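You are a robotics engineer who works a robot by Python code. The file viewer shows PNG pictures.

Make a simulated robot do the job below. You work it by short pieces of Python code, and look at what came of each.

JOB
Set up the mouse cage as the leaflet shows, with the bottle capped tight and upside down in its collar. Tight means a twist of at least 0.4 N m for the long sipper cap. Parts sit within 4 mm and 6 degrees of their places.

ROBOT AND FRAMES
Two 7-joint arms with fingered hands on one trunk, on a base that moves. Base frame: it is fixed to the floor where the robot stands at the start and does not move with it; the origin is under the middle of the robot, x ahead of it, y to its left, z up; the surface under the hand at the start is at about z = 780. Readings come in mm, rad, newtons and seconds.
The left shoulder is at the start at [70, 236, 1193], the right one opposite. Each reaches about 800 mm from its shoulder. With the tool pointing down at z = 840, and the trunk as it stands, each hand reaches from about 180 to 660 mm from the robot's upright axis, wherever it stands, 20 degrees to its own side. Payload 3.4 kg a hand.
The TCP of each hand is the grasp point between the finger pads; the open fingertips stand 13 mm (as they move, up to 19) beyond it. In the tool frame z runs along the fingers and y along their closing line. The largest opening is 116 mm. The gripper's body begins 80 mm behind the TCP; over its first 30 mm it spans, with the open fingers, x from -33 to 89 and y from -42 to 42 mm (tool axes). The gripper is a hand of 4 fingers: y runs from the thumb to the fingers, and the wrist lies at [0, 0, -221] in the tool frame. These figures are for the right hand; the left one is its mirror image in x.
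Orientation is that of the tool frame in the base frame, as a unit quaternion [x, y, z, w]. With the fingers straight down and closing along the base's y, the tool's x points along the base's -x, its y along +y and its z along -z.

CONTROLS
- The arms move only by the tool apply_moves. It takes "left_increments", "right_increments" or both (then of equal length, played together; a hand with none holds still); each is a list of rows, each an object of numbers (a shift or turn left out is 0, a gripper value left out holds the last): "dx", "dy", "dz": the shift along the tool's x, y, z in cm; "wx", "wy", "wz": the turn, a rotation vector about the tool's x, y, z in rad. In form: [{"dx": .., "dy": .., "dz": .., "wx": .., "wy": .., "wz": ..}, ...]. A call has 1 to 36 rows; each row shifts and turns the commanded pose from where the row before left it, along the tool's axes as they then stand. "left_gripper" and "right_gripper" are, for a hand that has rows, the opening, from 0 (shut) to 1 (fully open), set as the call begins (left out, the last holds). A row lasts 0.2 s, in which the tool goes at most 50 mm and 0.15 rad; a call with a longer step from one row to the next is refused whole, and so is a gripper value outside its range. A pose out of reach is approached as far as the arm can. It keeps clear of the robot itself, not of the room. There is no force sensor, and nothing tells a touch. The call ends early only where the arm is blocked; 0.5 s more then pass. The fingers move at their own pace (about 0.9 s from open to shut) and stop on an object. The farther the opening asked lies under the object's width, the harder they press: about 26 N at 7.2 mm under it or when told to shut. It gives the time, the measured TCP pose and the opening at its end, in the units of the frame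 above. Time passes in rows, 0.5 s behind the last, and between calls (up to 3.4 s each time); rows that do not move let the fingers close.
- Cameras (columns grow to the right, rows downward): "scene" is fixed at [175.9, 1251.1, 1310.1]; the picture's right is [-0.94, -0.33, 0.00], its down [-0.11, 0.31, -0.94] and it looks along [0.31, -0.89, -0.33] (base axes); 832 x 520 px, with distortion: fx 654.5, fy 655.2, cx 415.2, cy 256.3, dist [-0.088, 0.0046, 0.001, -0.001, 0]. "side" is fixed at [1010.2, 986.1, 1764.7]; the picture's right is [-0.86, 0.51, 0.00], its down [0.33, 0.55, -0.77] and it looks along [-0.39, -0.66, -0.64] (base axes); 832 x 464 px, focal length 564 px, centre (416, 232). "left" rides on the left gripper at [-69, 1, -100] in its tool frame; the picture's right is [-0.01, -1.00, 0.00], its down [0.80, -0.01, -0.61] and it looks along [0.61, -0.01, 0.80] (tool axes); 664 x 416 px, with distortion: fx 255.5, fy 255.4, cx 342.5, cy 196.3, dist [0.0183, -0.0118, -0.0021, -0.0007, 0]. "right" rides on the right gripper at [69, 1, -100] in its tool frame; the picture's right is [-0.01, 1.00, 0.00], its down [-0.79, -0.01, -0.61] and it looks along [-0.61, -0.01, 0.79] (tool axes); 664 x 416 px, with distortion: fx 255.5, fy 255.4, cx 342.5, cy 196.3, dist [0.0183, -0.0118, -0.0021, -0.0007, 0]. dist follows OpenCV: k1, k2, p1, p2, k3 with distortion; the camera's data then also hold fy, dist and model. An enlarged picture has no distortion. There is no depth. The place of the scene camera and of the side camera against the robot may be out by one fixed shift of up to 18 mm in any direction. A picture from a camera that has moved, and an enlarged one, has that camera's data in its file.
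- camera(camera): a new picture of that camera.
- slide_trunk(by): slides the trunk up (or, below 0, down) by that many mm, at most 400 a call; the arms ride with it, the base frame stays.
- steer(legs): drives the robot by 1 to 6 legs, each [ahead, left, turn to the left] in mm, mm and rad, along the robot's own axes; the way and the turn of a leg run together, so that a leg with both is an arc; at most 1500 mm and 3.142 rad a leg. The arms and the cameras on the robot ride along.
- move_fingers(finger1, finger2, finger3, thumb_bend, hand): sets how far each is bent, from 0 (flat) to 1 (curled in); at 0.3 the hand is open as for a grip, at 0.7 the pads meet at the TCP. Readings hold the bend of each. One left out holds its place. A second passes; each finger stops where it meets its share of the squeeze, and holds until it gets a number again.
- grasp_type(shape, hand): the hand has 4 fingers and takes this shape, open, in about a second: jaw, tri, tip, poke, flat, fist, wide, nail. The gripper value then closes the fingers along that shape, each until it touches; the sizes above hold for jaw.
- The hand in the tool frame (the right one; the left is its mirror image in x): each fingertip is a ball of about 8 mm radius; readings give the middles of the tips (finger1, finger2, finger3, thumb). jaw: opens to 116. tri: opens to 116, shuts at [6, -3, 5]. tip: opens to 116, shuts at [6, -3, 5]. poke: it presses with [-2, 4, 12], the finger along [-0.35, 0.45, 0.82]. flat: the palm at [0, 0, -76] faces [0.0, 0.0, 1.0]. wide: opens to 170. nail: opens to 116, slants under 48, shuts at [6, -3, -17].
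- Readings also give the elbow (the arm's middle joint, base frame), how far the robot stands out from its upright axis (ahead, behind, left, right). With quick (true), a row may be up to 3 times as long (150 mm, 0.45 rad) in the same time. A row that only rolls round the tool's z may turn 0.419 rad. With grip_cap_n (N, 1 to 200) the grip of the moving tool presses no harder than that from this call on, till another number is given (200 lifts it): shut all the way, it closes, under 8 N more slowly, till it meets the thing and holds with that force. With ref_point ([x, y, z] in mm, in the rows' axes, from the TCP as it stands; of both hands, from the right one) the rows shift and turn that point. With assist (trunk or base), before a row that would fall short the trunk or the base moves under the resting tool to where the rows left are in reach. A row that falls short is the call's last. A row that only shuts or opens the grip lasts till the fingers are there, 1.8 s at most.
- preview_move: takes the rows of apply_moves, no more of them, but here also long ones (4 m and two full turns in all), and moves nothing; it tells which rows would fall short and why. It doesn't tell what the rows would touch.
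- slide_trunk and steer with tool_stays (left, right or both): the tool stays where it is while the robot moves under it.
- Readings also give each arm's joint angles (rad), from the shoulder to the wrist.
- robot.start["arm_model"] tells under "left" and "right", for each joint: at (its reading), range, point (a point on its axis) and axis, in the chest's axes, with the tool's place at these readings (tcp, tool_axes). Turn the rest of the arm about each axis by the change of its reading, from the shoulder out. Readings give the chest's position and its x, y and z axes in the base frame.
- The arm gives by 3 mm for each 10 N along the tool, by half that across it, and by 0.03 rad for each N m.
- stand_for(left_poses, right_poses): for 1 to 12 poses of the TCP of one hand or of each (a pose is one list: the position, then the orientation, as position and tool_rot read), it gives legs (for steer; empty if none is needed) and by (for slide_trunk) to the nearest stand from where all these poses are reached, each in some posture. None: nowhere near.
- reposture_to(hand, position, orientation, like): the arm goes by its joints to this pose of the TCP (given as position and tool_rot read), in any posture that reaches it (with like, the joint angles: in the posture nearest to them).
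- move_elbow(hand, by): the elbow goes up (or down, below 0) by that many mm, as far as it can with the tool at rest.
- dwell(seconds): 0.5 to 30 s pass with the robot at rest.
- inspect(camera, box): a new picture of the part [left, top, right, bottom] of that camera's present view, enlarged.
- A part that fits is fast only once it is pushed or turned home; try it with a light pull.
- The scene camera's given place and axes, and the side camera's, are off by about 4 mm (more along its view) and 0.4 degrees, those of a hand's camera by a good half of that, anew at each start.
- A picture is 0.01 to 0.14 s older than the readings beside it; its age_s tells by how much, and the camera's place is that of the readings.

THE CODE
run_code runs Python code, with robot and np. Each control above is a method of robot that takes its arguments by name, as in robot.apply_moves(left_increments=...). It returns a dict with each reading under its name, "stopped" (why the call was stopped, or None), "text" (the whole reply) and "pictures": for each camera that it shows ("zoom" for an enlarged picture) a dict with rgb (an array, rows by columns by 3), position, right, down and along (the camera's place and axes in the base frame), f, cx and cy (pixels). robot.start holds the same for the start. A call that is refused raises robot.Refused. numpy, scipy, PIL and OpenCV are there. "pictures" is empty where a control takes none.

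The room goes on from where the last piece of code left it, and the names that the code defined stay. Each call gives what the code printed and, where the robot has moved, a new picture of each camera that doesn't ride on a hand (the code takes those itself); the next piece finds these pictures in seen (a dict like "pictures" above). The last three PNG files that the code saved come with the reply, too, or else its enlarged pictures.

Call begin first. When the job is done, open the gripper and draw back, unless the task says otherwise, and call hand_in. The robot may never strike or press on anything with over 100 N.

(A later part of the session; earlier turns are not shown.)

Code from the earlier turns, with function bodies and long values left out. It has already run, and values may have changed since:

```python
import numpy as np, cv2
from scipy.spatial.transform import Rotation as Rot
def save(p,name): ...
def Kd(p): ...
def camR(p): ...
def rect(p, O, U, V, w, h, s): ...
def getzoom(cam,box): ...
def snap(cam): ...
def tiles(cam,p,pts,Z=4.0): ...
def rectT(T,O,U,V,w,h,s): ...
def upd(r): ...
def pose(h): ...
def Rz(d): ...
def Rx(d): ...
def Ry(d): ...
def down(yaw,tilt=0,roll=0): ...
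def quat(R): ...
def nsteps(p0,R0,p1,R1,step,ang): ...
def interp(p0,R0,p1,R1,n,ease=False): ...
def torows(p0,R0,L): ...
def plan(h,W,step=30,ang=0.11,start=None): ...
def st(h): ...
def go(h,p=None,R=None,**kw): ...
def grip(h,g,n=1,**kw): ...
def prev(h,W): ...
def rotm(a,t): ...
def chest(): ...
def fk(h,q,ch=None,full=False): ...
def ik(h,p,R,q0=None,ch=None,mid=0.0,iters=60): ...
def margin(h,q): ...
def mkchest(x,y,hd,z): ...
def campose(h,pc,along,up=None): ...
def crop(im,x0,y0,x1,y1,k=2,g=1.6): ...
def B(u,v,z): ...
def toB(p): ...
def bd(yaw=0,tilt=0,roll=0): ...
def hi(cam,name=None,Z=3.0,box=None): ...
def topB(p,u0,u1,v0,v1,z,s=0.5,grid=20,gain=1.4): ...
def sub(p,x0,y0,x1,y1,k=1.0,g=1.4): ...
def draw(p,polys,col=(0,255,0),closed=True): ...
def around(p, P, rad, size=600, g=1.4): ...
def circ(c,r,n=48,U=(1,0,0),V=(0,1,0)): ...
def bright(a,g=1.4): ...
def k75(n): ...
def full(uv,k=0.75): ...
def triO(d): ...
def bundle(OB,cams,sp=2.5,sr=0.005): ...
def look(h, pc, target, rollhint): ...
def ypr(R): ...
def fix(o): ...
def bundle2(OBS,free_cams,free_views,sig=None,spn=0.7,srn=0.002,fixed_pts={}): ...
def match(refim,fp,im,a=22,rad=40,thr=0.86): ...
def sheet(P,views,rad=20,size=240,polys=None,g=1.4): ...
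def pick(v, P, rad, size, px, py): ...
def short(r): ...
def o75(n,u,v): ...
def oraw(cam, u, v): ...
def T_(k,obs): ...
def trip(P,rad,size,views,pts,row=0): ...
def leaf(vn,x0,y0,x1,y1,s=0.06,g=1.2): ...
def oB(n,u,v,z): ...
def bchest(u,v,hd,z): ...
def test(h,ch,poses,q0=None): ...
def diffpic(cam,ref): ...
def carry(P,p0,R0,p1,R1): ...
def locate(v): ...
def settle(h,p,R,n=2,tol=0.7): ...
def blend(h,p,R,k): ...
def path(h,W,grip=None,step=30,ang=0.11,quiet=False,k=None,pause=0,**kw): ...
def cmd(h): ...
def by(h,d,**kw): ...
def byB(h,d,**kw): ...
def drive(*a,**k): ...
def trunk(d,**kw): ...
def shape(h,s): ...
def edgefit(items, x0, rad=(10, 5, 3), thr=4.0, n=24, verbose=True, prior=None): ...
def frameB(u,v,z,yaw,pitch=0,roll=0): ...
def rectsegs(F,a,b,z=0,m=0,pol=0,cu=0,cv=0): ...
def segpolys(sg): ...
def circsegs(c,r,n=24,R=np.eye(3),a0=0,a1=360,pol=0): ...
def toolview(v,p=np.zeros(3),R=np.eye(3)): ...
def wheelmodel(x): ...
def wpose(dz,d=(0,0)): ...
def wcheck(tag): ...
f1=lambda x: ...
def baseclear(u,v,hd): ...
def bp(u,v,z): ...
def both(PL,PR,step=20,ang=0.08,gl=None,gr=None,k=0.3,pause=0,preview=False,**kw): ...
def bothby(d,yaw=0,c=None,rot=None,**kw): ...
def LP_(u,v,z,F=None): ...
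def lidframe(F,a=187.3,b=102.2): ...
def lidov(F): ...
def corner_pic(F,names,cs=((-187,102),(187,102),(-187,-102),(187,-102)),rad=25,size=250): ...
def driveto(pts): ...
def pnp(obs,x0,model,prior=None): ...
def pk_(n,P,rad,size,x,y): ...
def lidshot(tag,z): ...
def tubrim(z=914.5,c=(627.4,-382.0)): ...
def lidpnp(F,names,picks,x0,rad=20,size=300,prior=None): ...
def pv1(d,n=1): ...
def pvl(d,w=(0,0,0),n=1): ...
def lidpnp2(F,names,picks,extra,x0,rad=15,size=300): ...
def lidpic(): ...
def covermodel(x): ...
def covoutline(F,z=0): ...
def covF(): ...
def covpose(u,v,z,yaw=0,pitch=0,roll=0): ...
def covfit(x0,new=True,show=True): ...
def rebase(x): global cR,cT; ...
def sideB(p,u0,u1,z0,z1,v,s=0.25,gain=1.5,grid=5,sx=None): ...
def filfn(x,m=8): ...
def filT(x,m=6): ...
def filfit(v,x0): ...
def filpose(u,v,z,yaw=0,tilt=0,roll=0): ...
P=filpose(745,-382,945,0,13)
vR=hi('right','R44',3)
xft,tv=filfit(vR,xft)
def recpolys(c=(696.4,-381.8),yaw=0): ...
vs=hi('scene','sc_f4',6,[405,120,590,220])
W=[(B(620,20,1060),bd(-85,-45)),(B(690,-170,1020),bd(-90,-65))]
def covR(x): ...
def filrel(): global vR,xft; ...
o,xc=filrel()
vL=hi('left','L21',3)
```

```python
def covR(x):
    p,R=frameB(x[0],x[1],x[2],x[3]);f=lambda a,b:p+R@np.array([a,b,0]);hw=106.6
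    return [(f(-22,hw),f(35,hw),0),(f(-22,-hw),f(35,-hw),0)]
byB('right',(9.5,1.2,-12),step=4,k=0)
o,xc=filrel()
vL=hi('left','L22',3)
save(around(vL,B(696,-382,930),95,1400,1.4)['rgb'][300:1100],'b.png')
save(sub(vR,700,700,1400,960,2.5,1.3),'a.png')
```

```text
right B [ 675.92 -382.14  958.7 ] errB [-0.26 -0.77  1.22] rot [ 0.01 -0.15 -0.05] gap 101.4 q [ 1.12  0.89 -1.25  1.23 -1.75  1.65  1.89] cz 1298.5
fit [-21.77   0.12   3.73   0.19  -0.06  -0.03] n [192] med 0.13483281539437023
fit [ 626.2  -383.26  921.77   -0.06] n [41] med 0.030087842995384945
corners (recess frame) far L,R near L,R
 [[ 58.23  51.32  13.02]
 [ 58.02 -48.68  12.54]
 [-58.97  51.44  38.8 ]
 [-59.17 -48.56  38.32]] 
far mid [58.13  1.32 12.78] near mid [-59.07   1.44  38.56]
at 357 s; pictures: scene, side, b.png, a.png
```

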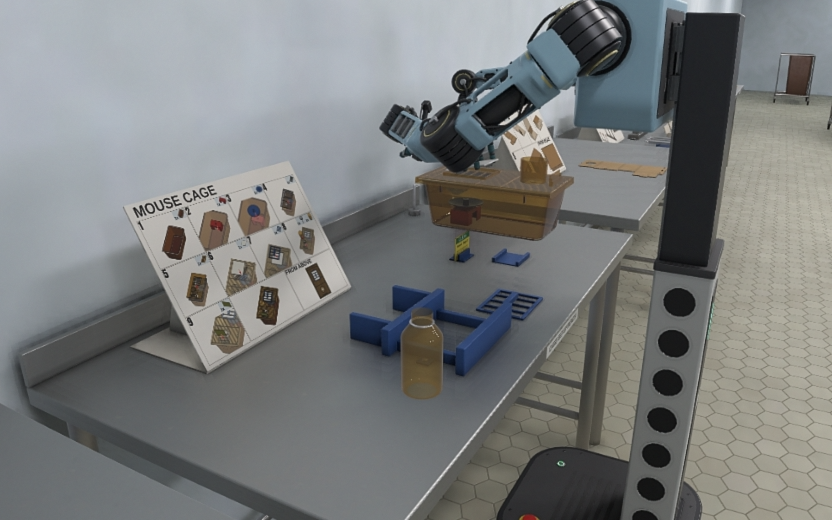

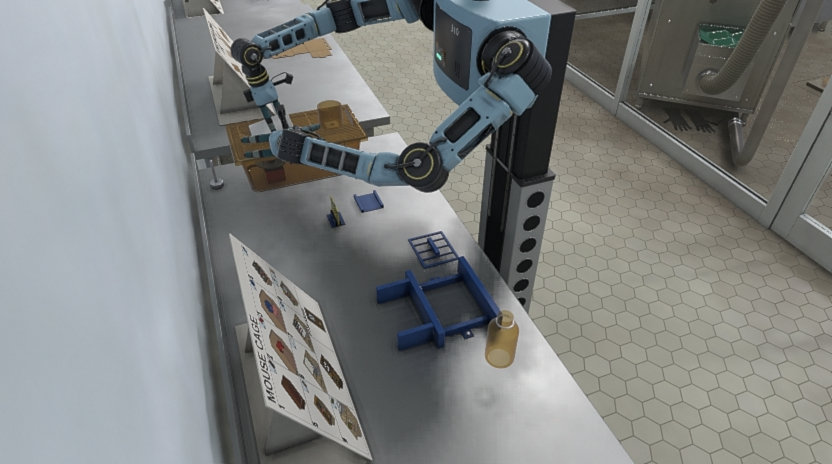

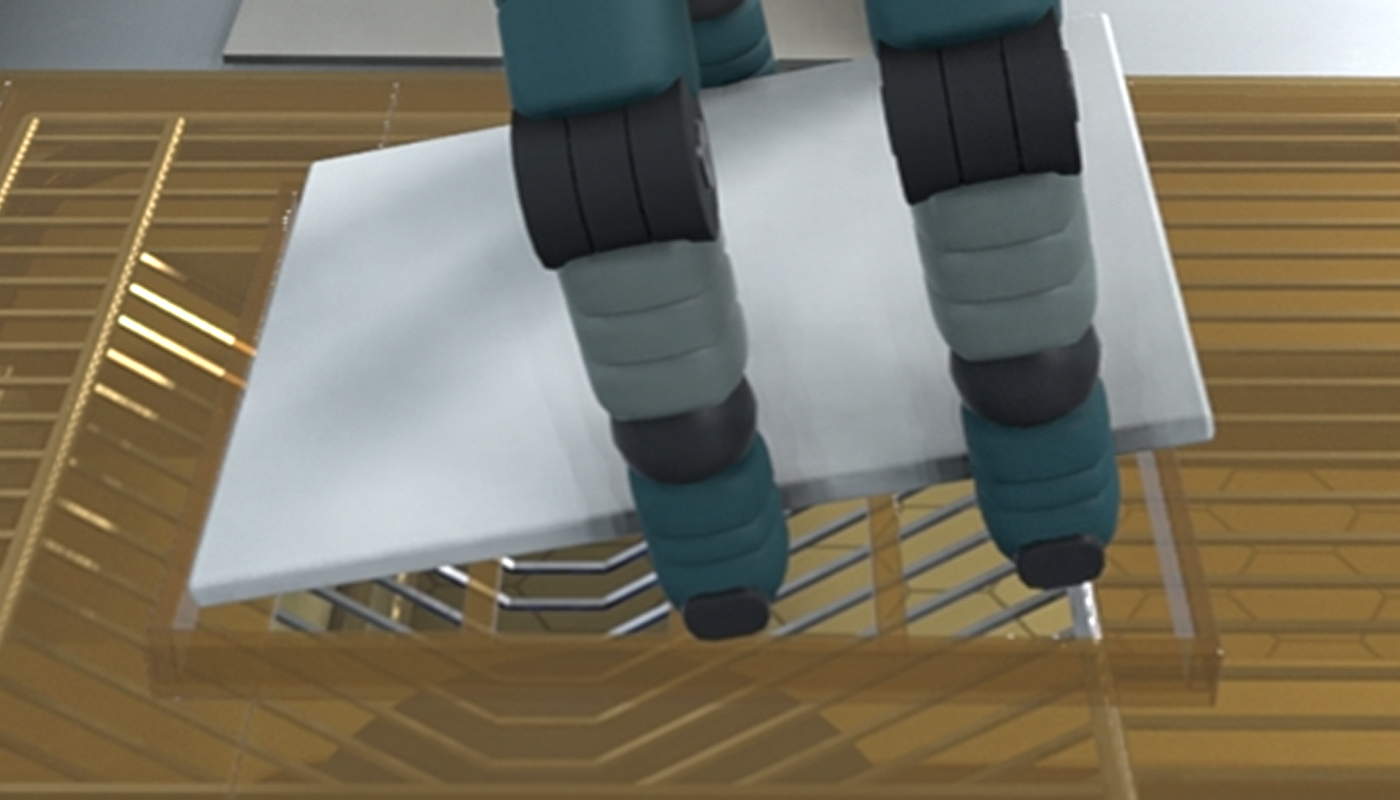

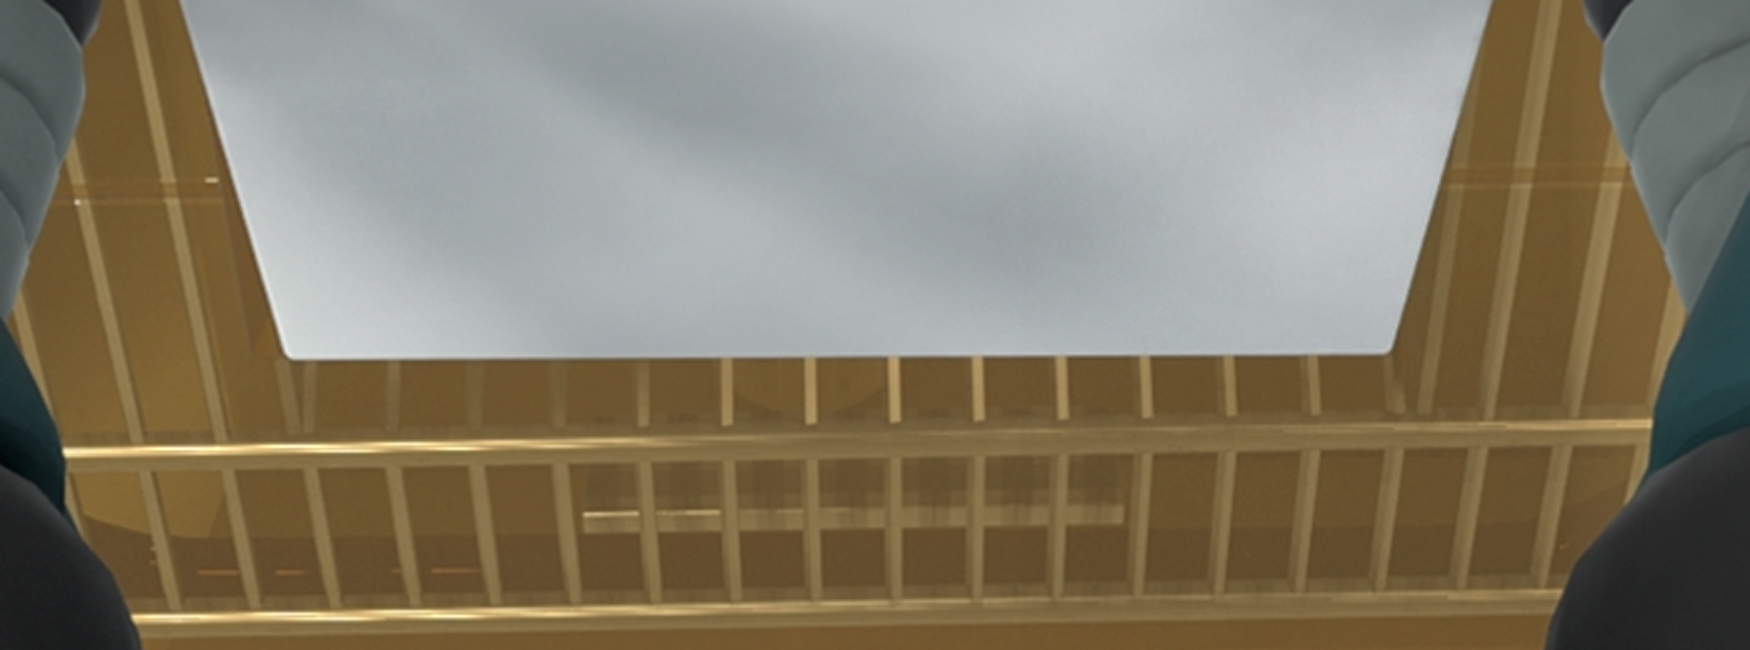

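```python
byB('right',(1.0,-1.1,-1.5),step=2,k=0,pause=1)
o,xc=filrel()
if abs(o[:2,1].mean())<0.8:
    byB('right',(0,0,-5),step=2,k=0,pause=1)
    o,xc=filrel()
vL=hi('left','L22',3)
save(around(vL,B(696,-382,930),95,1400,1.4)['rgb'][300:1100],'b.png')
save(sub(vR,700,700,1400,960,2.5,1.3),'a.png')
```

```text
right B [ 676.07 -381.81  957.  ] errB [-1.1   0.66  1.02] rot [ 0.01 -0.15 -0.05] gap 101.4 q [ 1.12  0.88 -1.25  1.23 -1.75  1.64  1.89] cz 1298.5
fit [-21.76   0.12   3.72   0.19  -0.06  -0.03] n [192] med 0.0263575932011672
fit [ 626.2  -383.94  922.1     0.05] n [37] med 0.01808959906886395
corners (recess frame) far L,R near L,R
 [[ 58.47  52.08  10.99]
 [ 58.07 -47.92  10.51]
 [-58.72  52.42  36.77]
 [-59.12 -47.58  36.29]] 
far mid [58.27  2.08 10.75] near mid [-58.92   2.42  36.53]
at 357 s; pictures: scene, side, b.png, a.png
```

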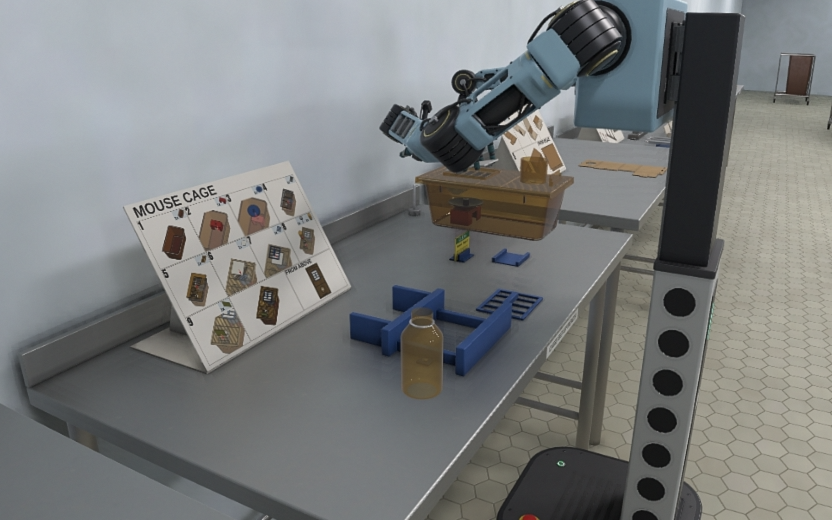

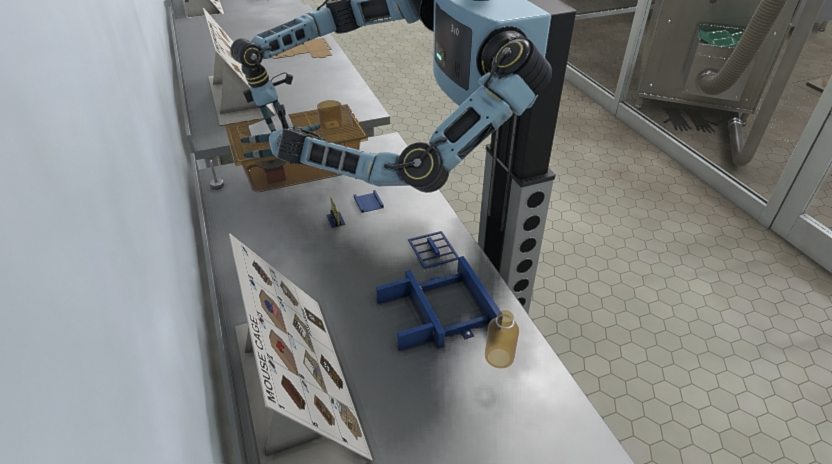

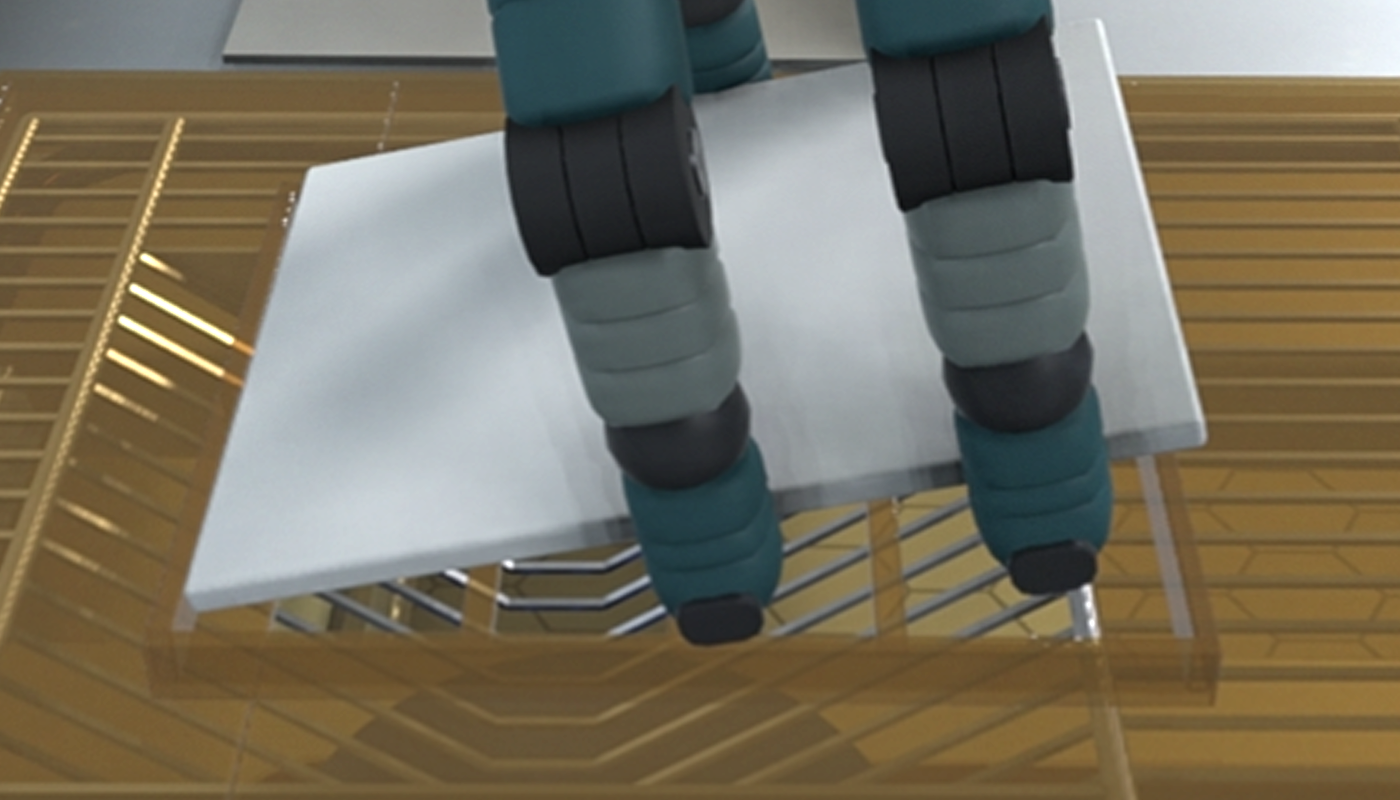

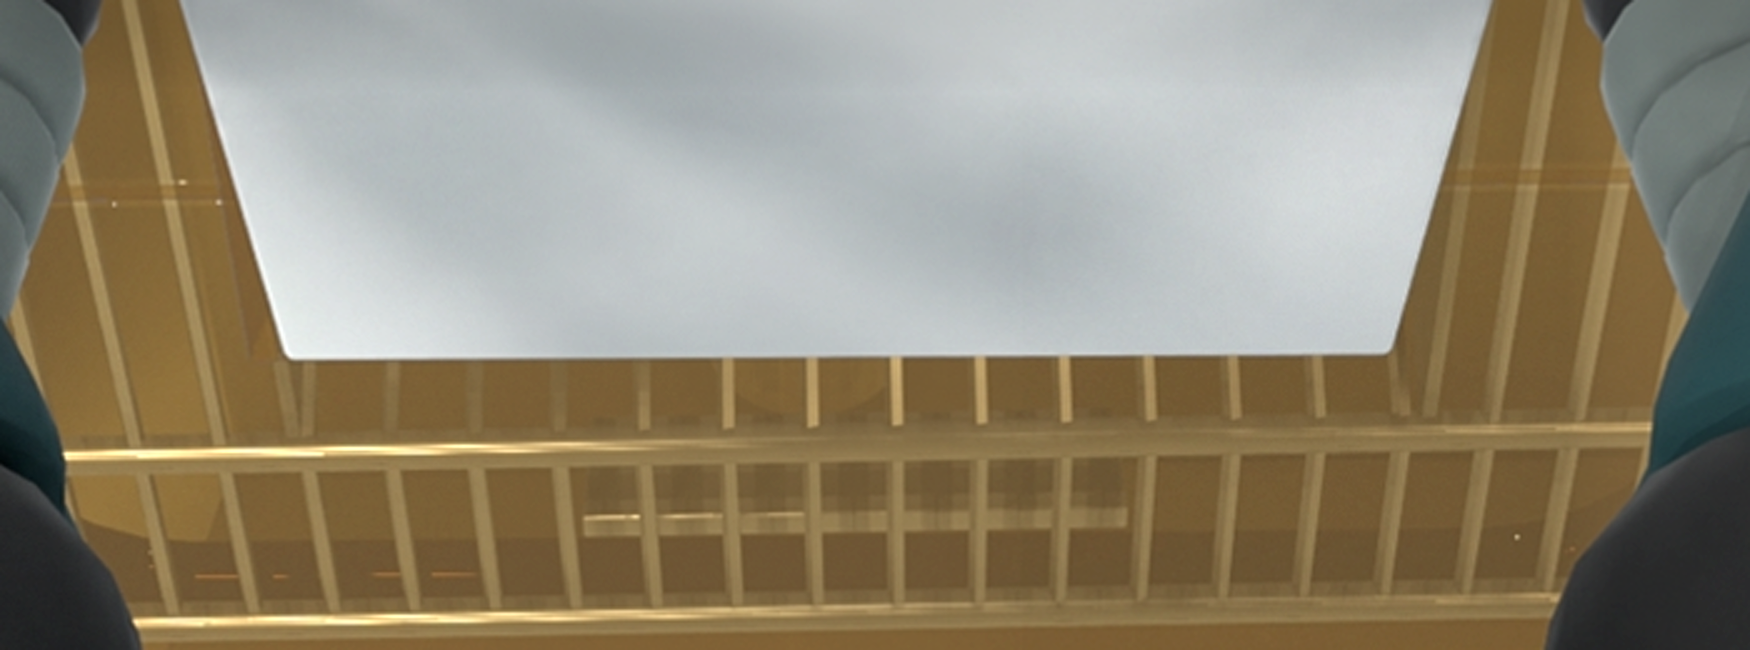

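```python
def camtcp(v):
    tv=toolview(v);R=camR(v)@camR(tv).T
    return np.array(v['position'])-R@np.array(tv['position']),R
def filrel():
    global xft,vR
    vR=hi('right','Rtmp',3);xft,tv=filfit(vR,xft)
    xc=edgefit([(vR,covR)],[626.2,-382.7,921.5,0],rad=(12,5,3),prior=[3,3,1.5,1])
    pc,Rc=frameB(*xc);p,R=camtcp(vR)
    Rf=Rot.from_euler('ZYX',xft[3:6],degrees=True).as_matrix()
    o=[]
    for a,b in((-60,50),(-60,-50),(60,50),(60,-50)):
        o.append(Rc.T@(p+R@(xft[:3]+Rf@np.array([a,b,3.]))-pc)-np.array([70,0,0]))
    o=np.array(o);print('far mid',o[:2].mean(0),'near mid',o[2:].mean(0),'tcp',toB(p),toB(pose('right')[0]))
    return o,xc
o,xc=filrel()
```

```text
fit [-21.76   0.12   3.72   0.19  -0.06  -0.03] n [192] med 0.027885370706542782
fit [ 626.21 -384.37  922.74   -0.15] n [48] med 0.3244152248699732
far mid [60.5   2.26 10.51] near mid [-56.7    2.29  36.26] tcp [ 678.31 -382.46  957.38] [ 676.07 -381.81  957.  ]
at 357 s; pictures: 1621_zoom.png, 1622_zoom.png, 1623_zoom.png
```

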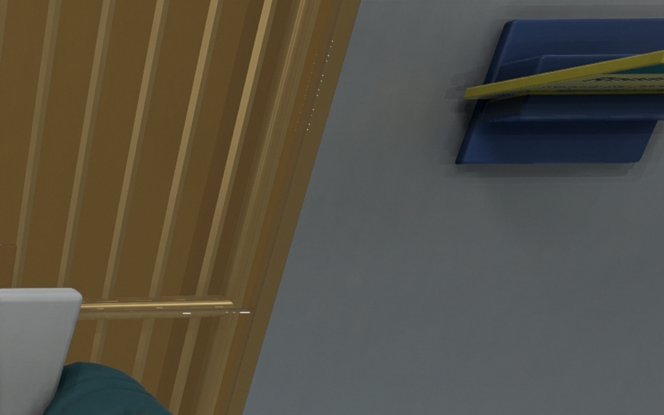

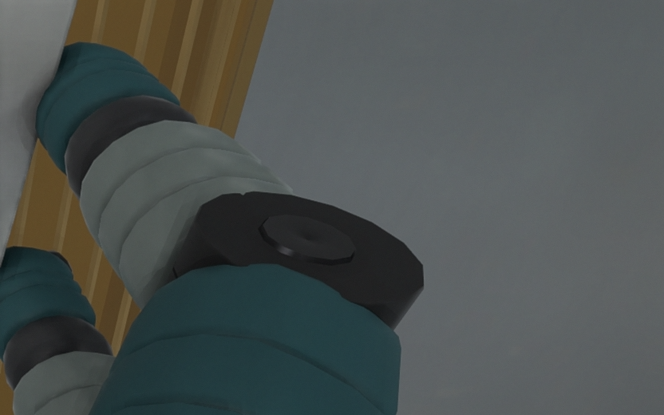

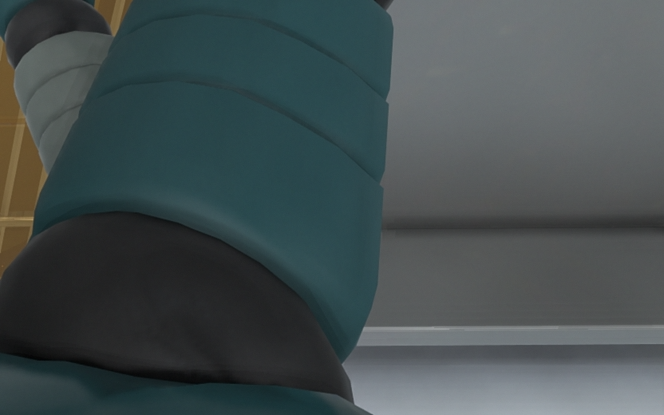

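```python
def stretch(im,lo=None,hi_=None):
    a=im.astype(np.float32);g=a.mean(2);m=g<np.percentile(g,55)
    lo=np.percentile(a[m],1,axis=0);h_=np.percentile(a[m],99,axis=0)
    return np.clip((a-lo)/(h_-lo+1e-3)*220,0,255).astype(np.uint8)
z1=hi('right',None,6,[250,230,440,300])
a=topB(z1,725,770,-345,-318,931,0.05,0,1.0);b=topB(z1,725,770,-447,-420,931,0.05,0,1.0)
im=np.hstack([stretch(a),stretch(b)])
for i,vv in enumerate(list(range(-320,-345,-2))): cv2.line(im,(int((-318-vv)/0.05),0),(int((-318-vv)/0.05),25),(0,255,0),1);cv2.putText(im,str(-vv),(int((-318-vv)/0.05)-12,40),0,0.4,(0,255,0),1)
for i,vv in enumerate(list(range(-422,-447,-2))): cv2.line(im,(540+int((-420-vv)/0.05),0),(540+int((-420-vv)/0.05),25),(0,255,0),1);cv2.putText(im,str(-vv),(540+int((-420-vv)/0.05)-12,40),0,0.4,(0,255,0),1)
save(im,'a.png');print(toB(z1['position']))
save(np.hstack([topB(vR,600,680,-290,-265,921.5,0.08,5,1.5),topB(vR,600,680,-500,-475,921.5,0.08,5,1.5)]),'b.png')
```

```text
[ 632.41 -382.92 1069.51]
at 357 s; pictures: a.png, b.png
```

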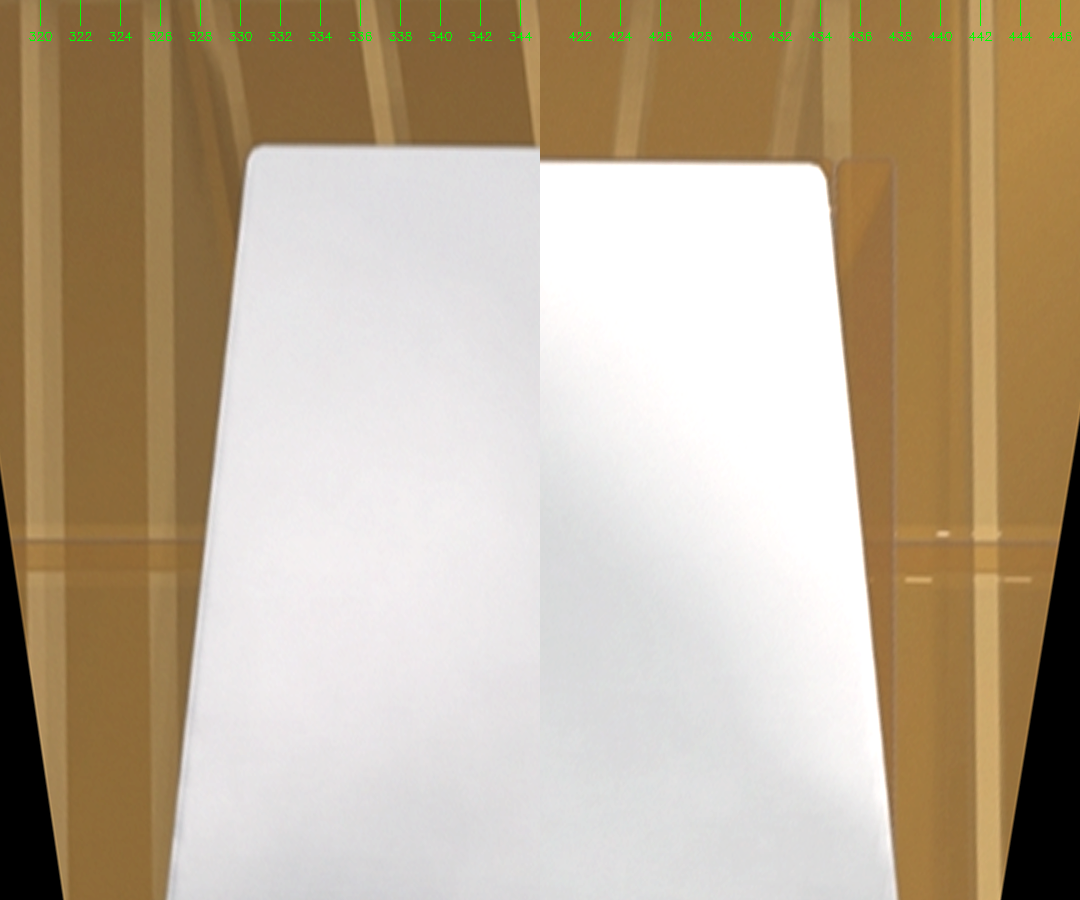

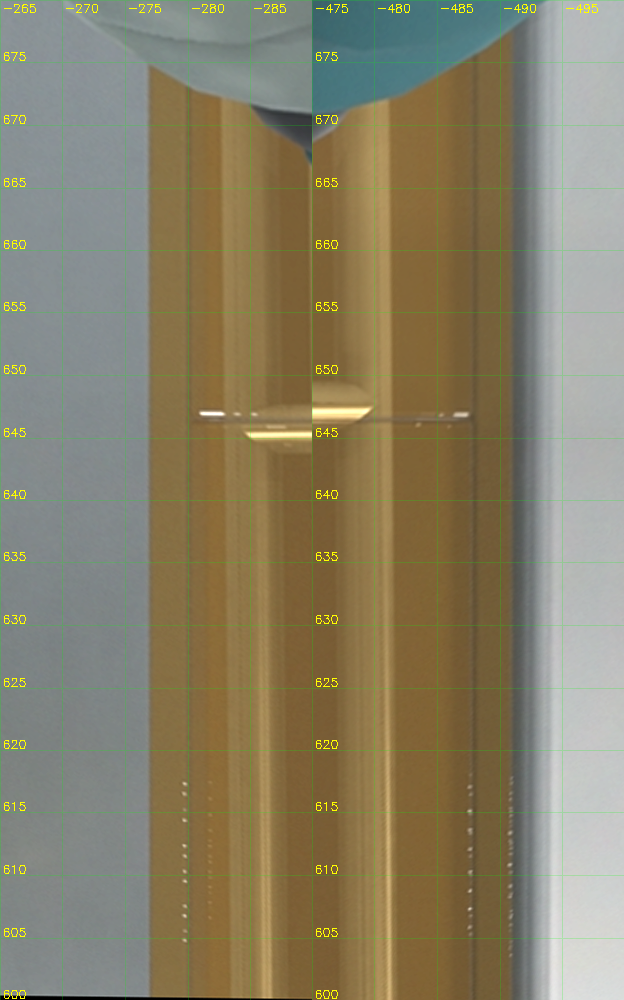

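```python
def farlook():
    z1=hi('right',None,6,[250,230,440,300])
    a=topB(z1,735,770,-345,-318,931,0.05,0,1.0);b=topB(z1,735,770,-447,-420,931,0.05,0,1.0)
    im=np.hstack([stretch(a),stretch(b)])
    for x0,v1 in((0,-318),(540,-420)):
        for vv in range(v1-2,v1-27,-2):
            X=x0+int((v1-vv)/0.05);cv2.line(im,(X,0),(X,25),(0,255,0),1);cv2.putText(im,str(-vv),(X-12,40),0,0.4,(0,255,0),1)
    print(toB(z1['position']));return im
byB('right',(1.1,-1.6,0),step=2,k=0,pause=1)
save(farlook(),'a.png')
```

```text
right B [ 677.43 -385.24  956.5 ] errB [-0.85 -1.17  0.52] rot [ 0.01 -0.15 -0.05] gap 101.4 q [ 1.12  0.88 -1.25  1.22 -1.75  1.64  1.88] cz 1298.5
[ 631.48 -384.08 1068.51]
at 358 s; pictures: scene, side, a.png
```

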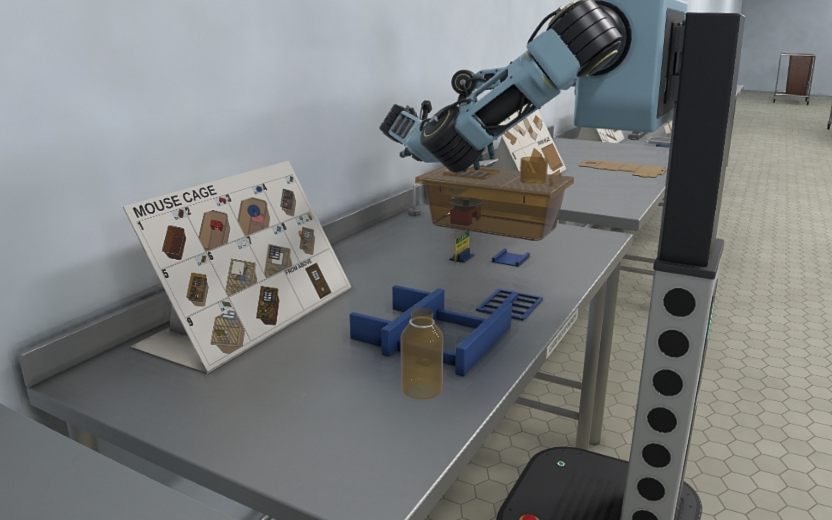

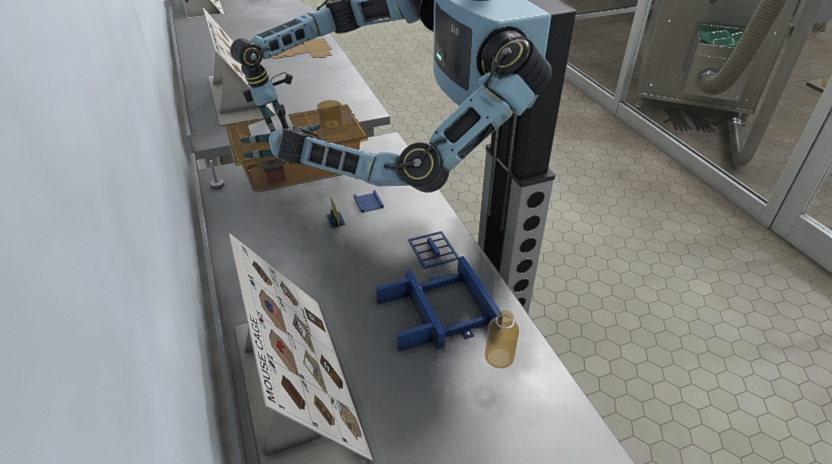

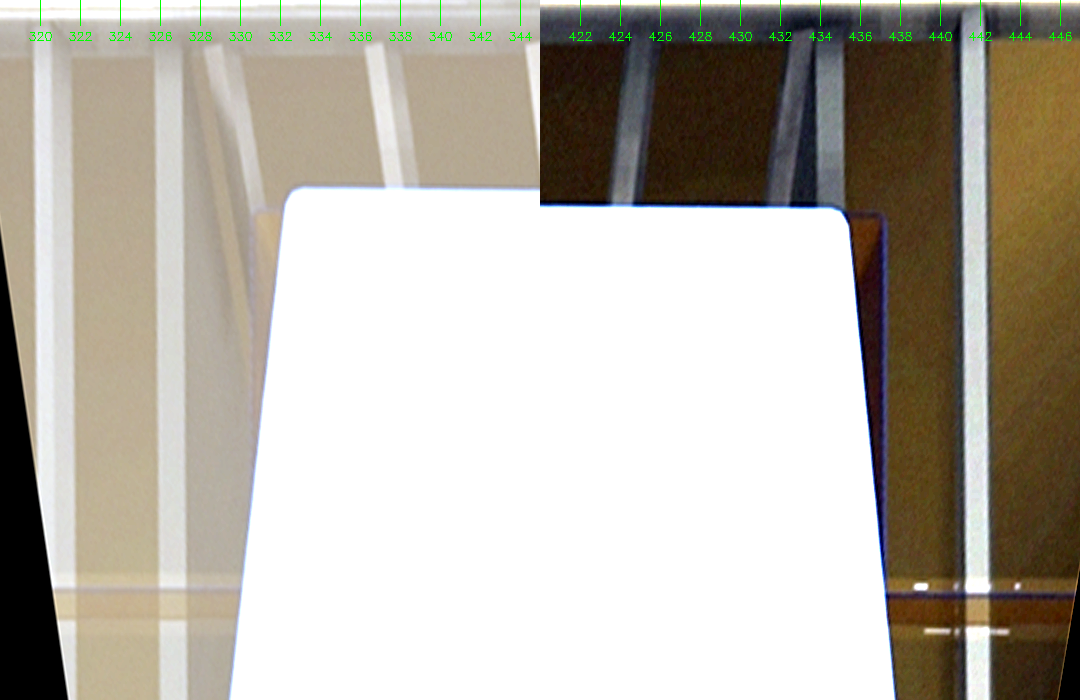

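```python
byB('right',(0.2,0,-5),step=2,k=0,pause=1)
vR=hi('right','Rtmp',3);xft,tv=filfit(vR,xft)
save(farlook(),'a.png')
vL=hi('left','L22',3)
save(around(vL,B(696,-382,930),95,1400,1.4)['rgb'][300:1100],'b.png')
```

```text
right B [ 679.04 -383.26  951.2 ] errB [0.56 0.81 0.22] rot [ 0.01 -0.15 -0.05] gap 101.4 q [ 1.11  0.87 -1.25  1.21 -1.76  1.63  1.87] cz 1298.5
fit [-21.76   0.11   3.72   0.19  -0.06  -0.05] n [192] med 0.008252808113164003
[ 631.51 -382.36 1063.91]
at 359 s; pictures: scene, side, a.png, b.png
```

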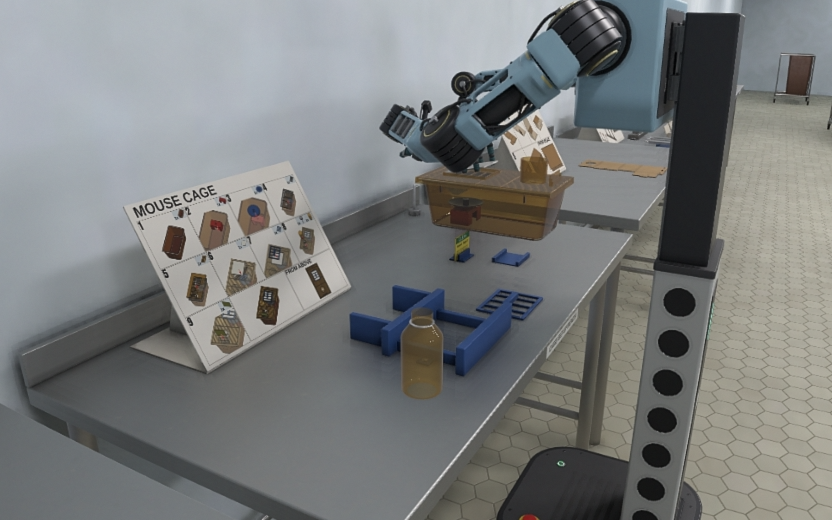

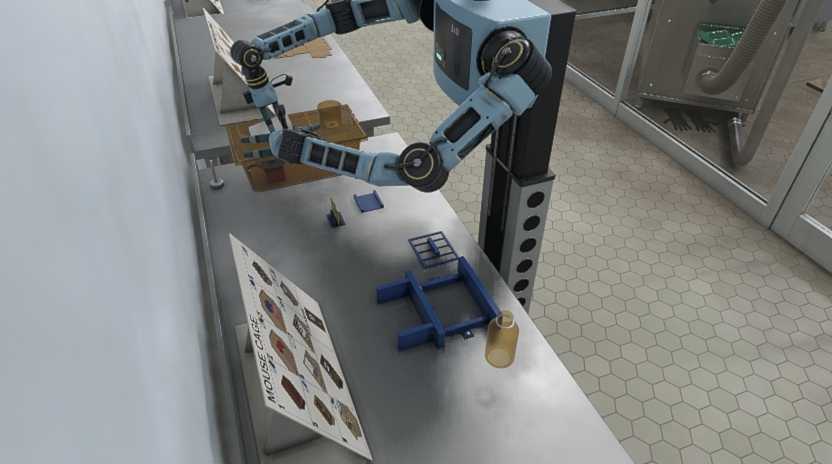

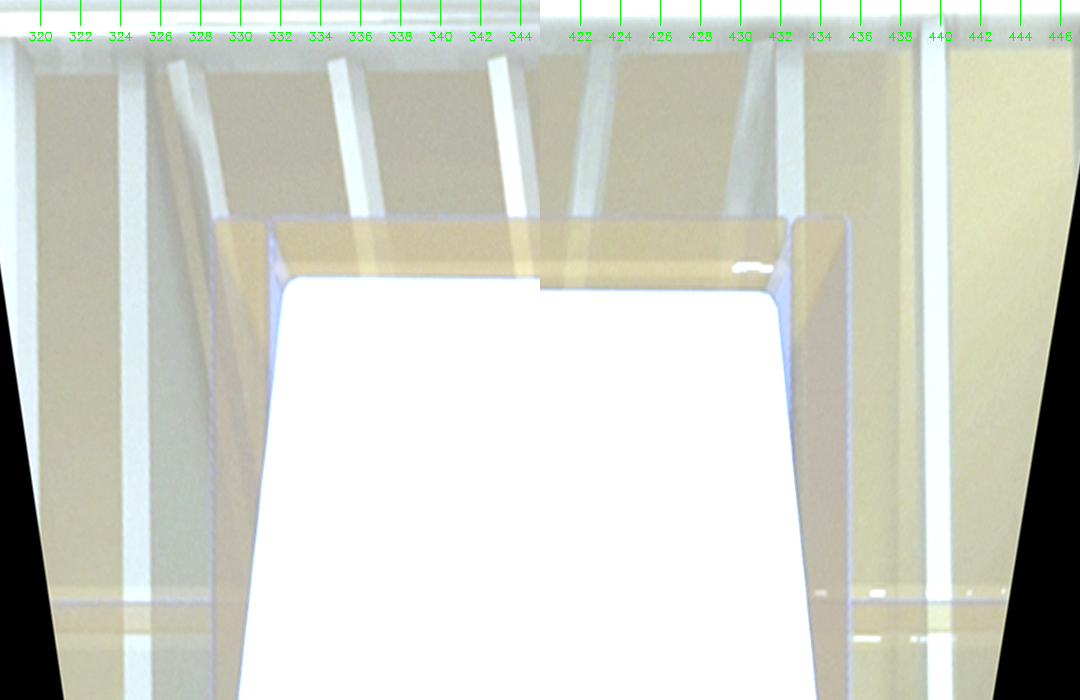

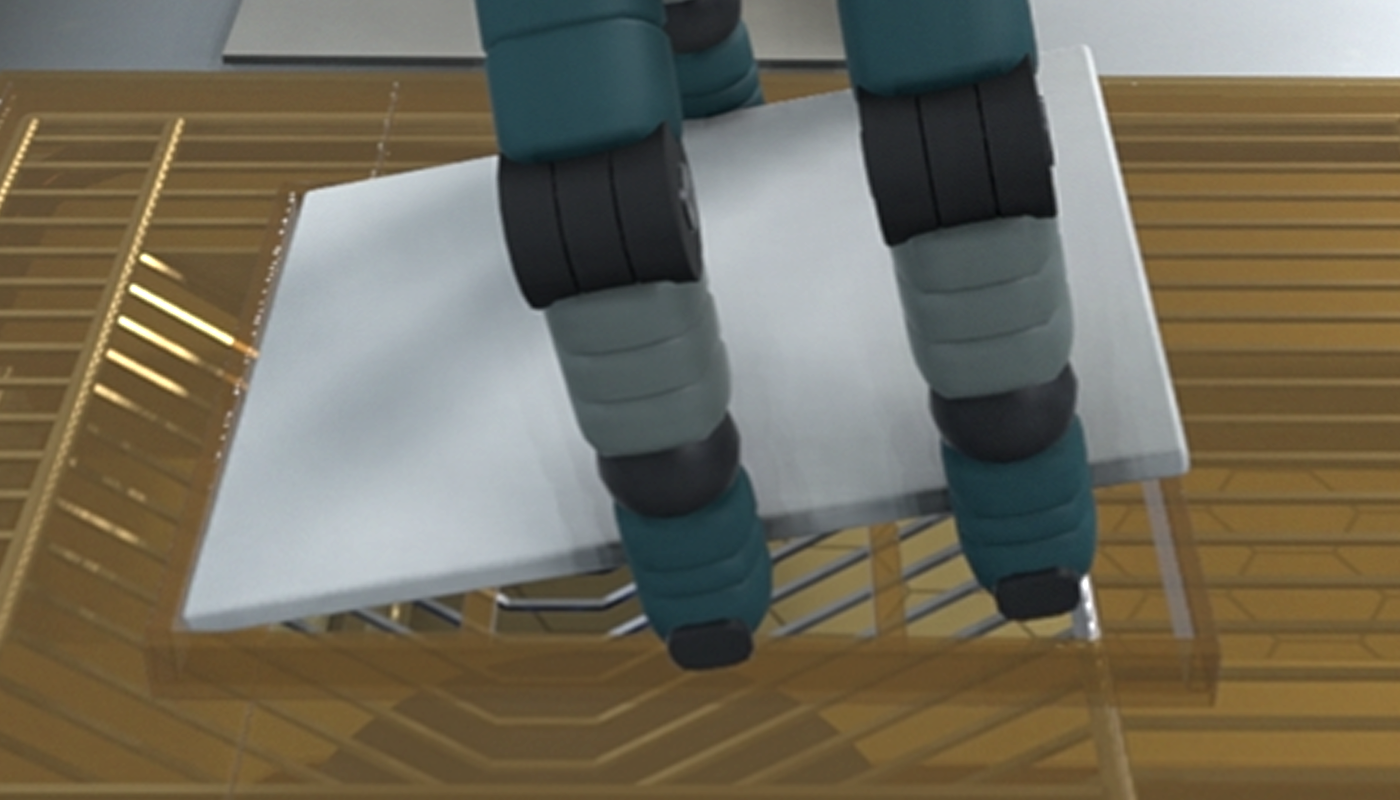

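```python
byB('right',(0,0,-3),step=1.5,k=0,pause=1)
vR=hi('right','Rtmp',3);xft,tv=filfit(vR,xft)
o,xc=filrel()
im1=farlook()
save(im1,'a.png')
save(np.hstack([topB(vR,600,680,-290,-265,921.5,0.08,5,1.5),topB(vR,600,680,-500,-475,921.5,0.08,5,1.5)]),'b.png')
```

```text
right B [ 677.57 -384.2   948.6 ] errB [-0.91 -0.13  0.62] rot [ 0.01 -0.15 -0.05] gap 101.4 q [ 1.11  0.87 -1.26  1.2  -1.76  1.63  1.87] cz 1298.5
fit [-21.76   0.12   3.71   0.2   -0.05  -0.03] n [192] med 0.03759545785817396
fit [-21.76   0.12   3.71   0.19  -0.05  -0.03] n [192] med 0.005587340720537392
fit [ 626.2  -381.27  921.8    -0.12] n [48] med 0.23647407726084066
far mid [61.24 -0.27  3.18] near mid [-55.98  -0.01  28.83] tcp [ 679.02 -381.71  949.02] [ 677.57 -384.2   948.6 ]
[ 633.01 -382.22 1061.11]
at 360 s; pictures: scene, side, a.png, b.png
```

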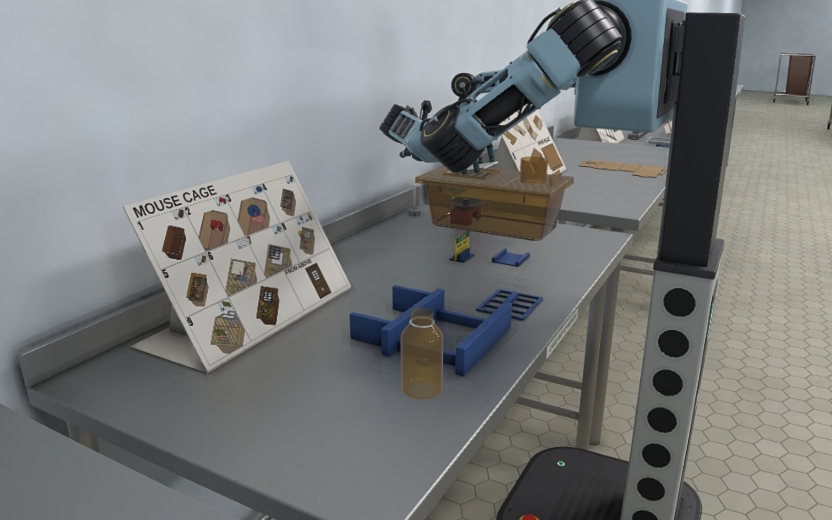

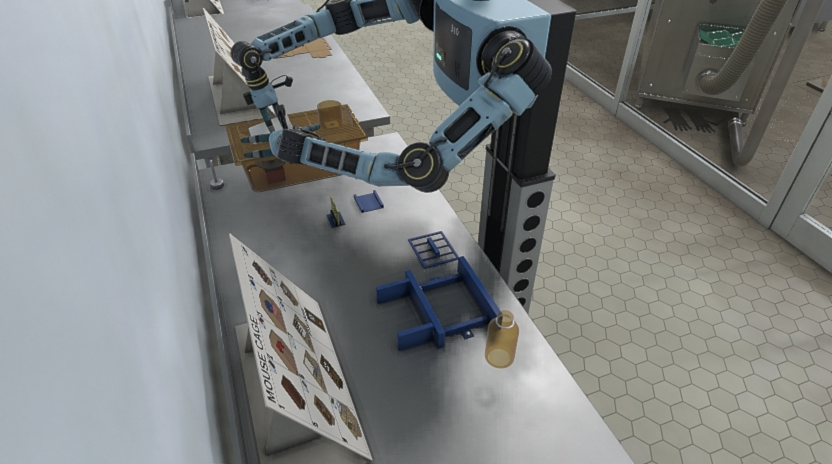

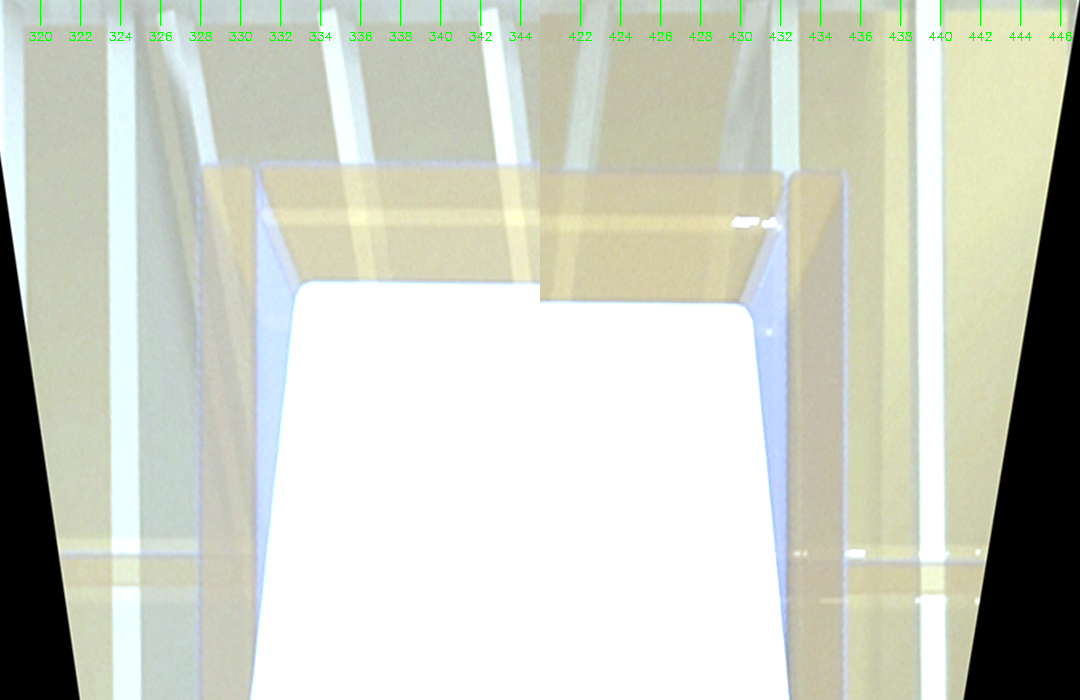

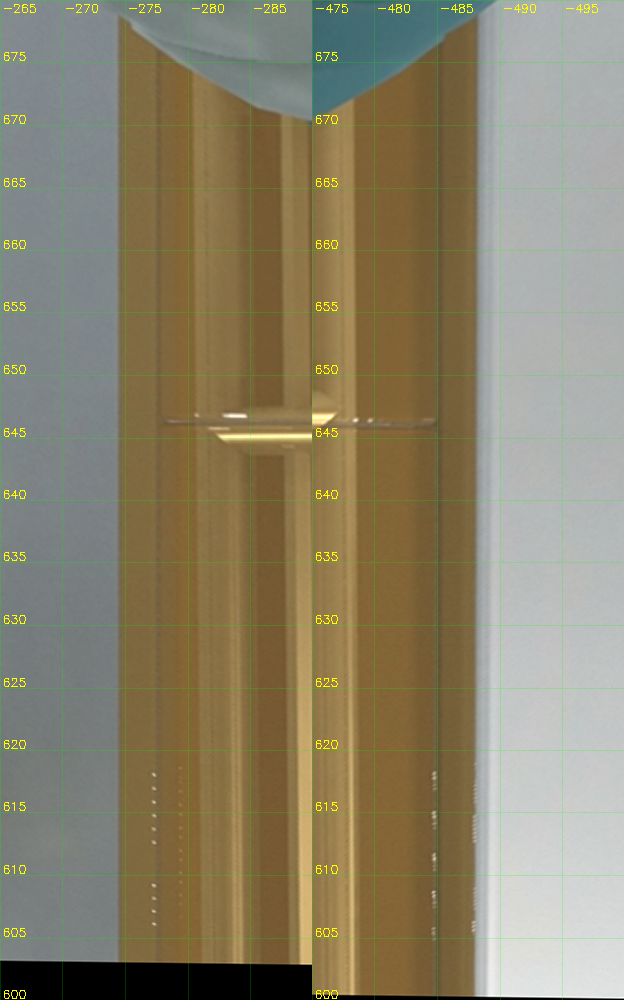

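```python
grip('right',0.98,3)
byB('right',(0,0,25),step=8)
vR=hi('right','R45',3)
save(sub(vR,400,150,1700,1000,1.2,1.2),'a.png')
vL=hi('left','L23',3)
save(around(vL,B(696,-382,930),95,1400,1.4)['rgb'][300:1100],'b.png')
```

```text
right p [ 608.7 -485.8  948.4] ypr [-8.97 12.46  0.29] gap 113.5 q [ 1.11  0.87 -1.26  1.2  -1.76  1.63  1.87] bend [0.31, 0.31, 0.31, 0.31] chestz 1298.5
right B [ 677.74 -383.37  972.2 ] errB [-0.74  0.7  -0.78] rot [ 0.01 -0.15 -0.05] gap 113.9 q [ 1.14  0.89 -1.24  1.24 -1.75  1.68  1.89] cz 1298.5
at 362 s; pictures: scene, side, a.png, b.png
```

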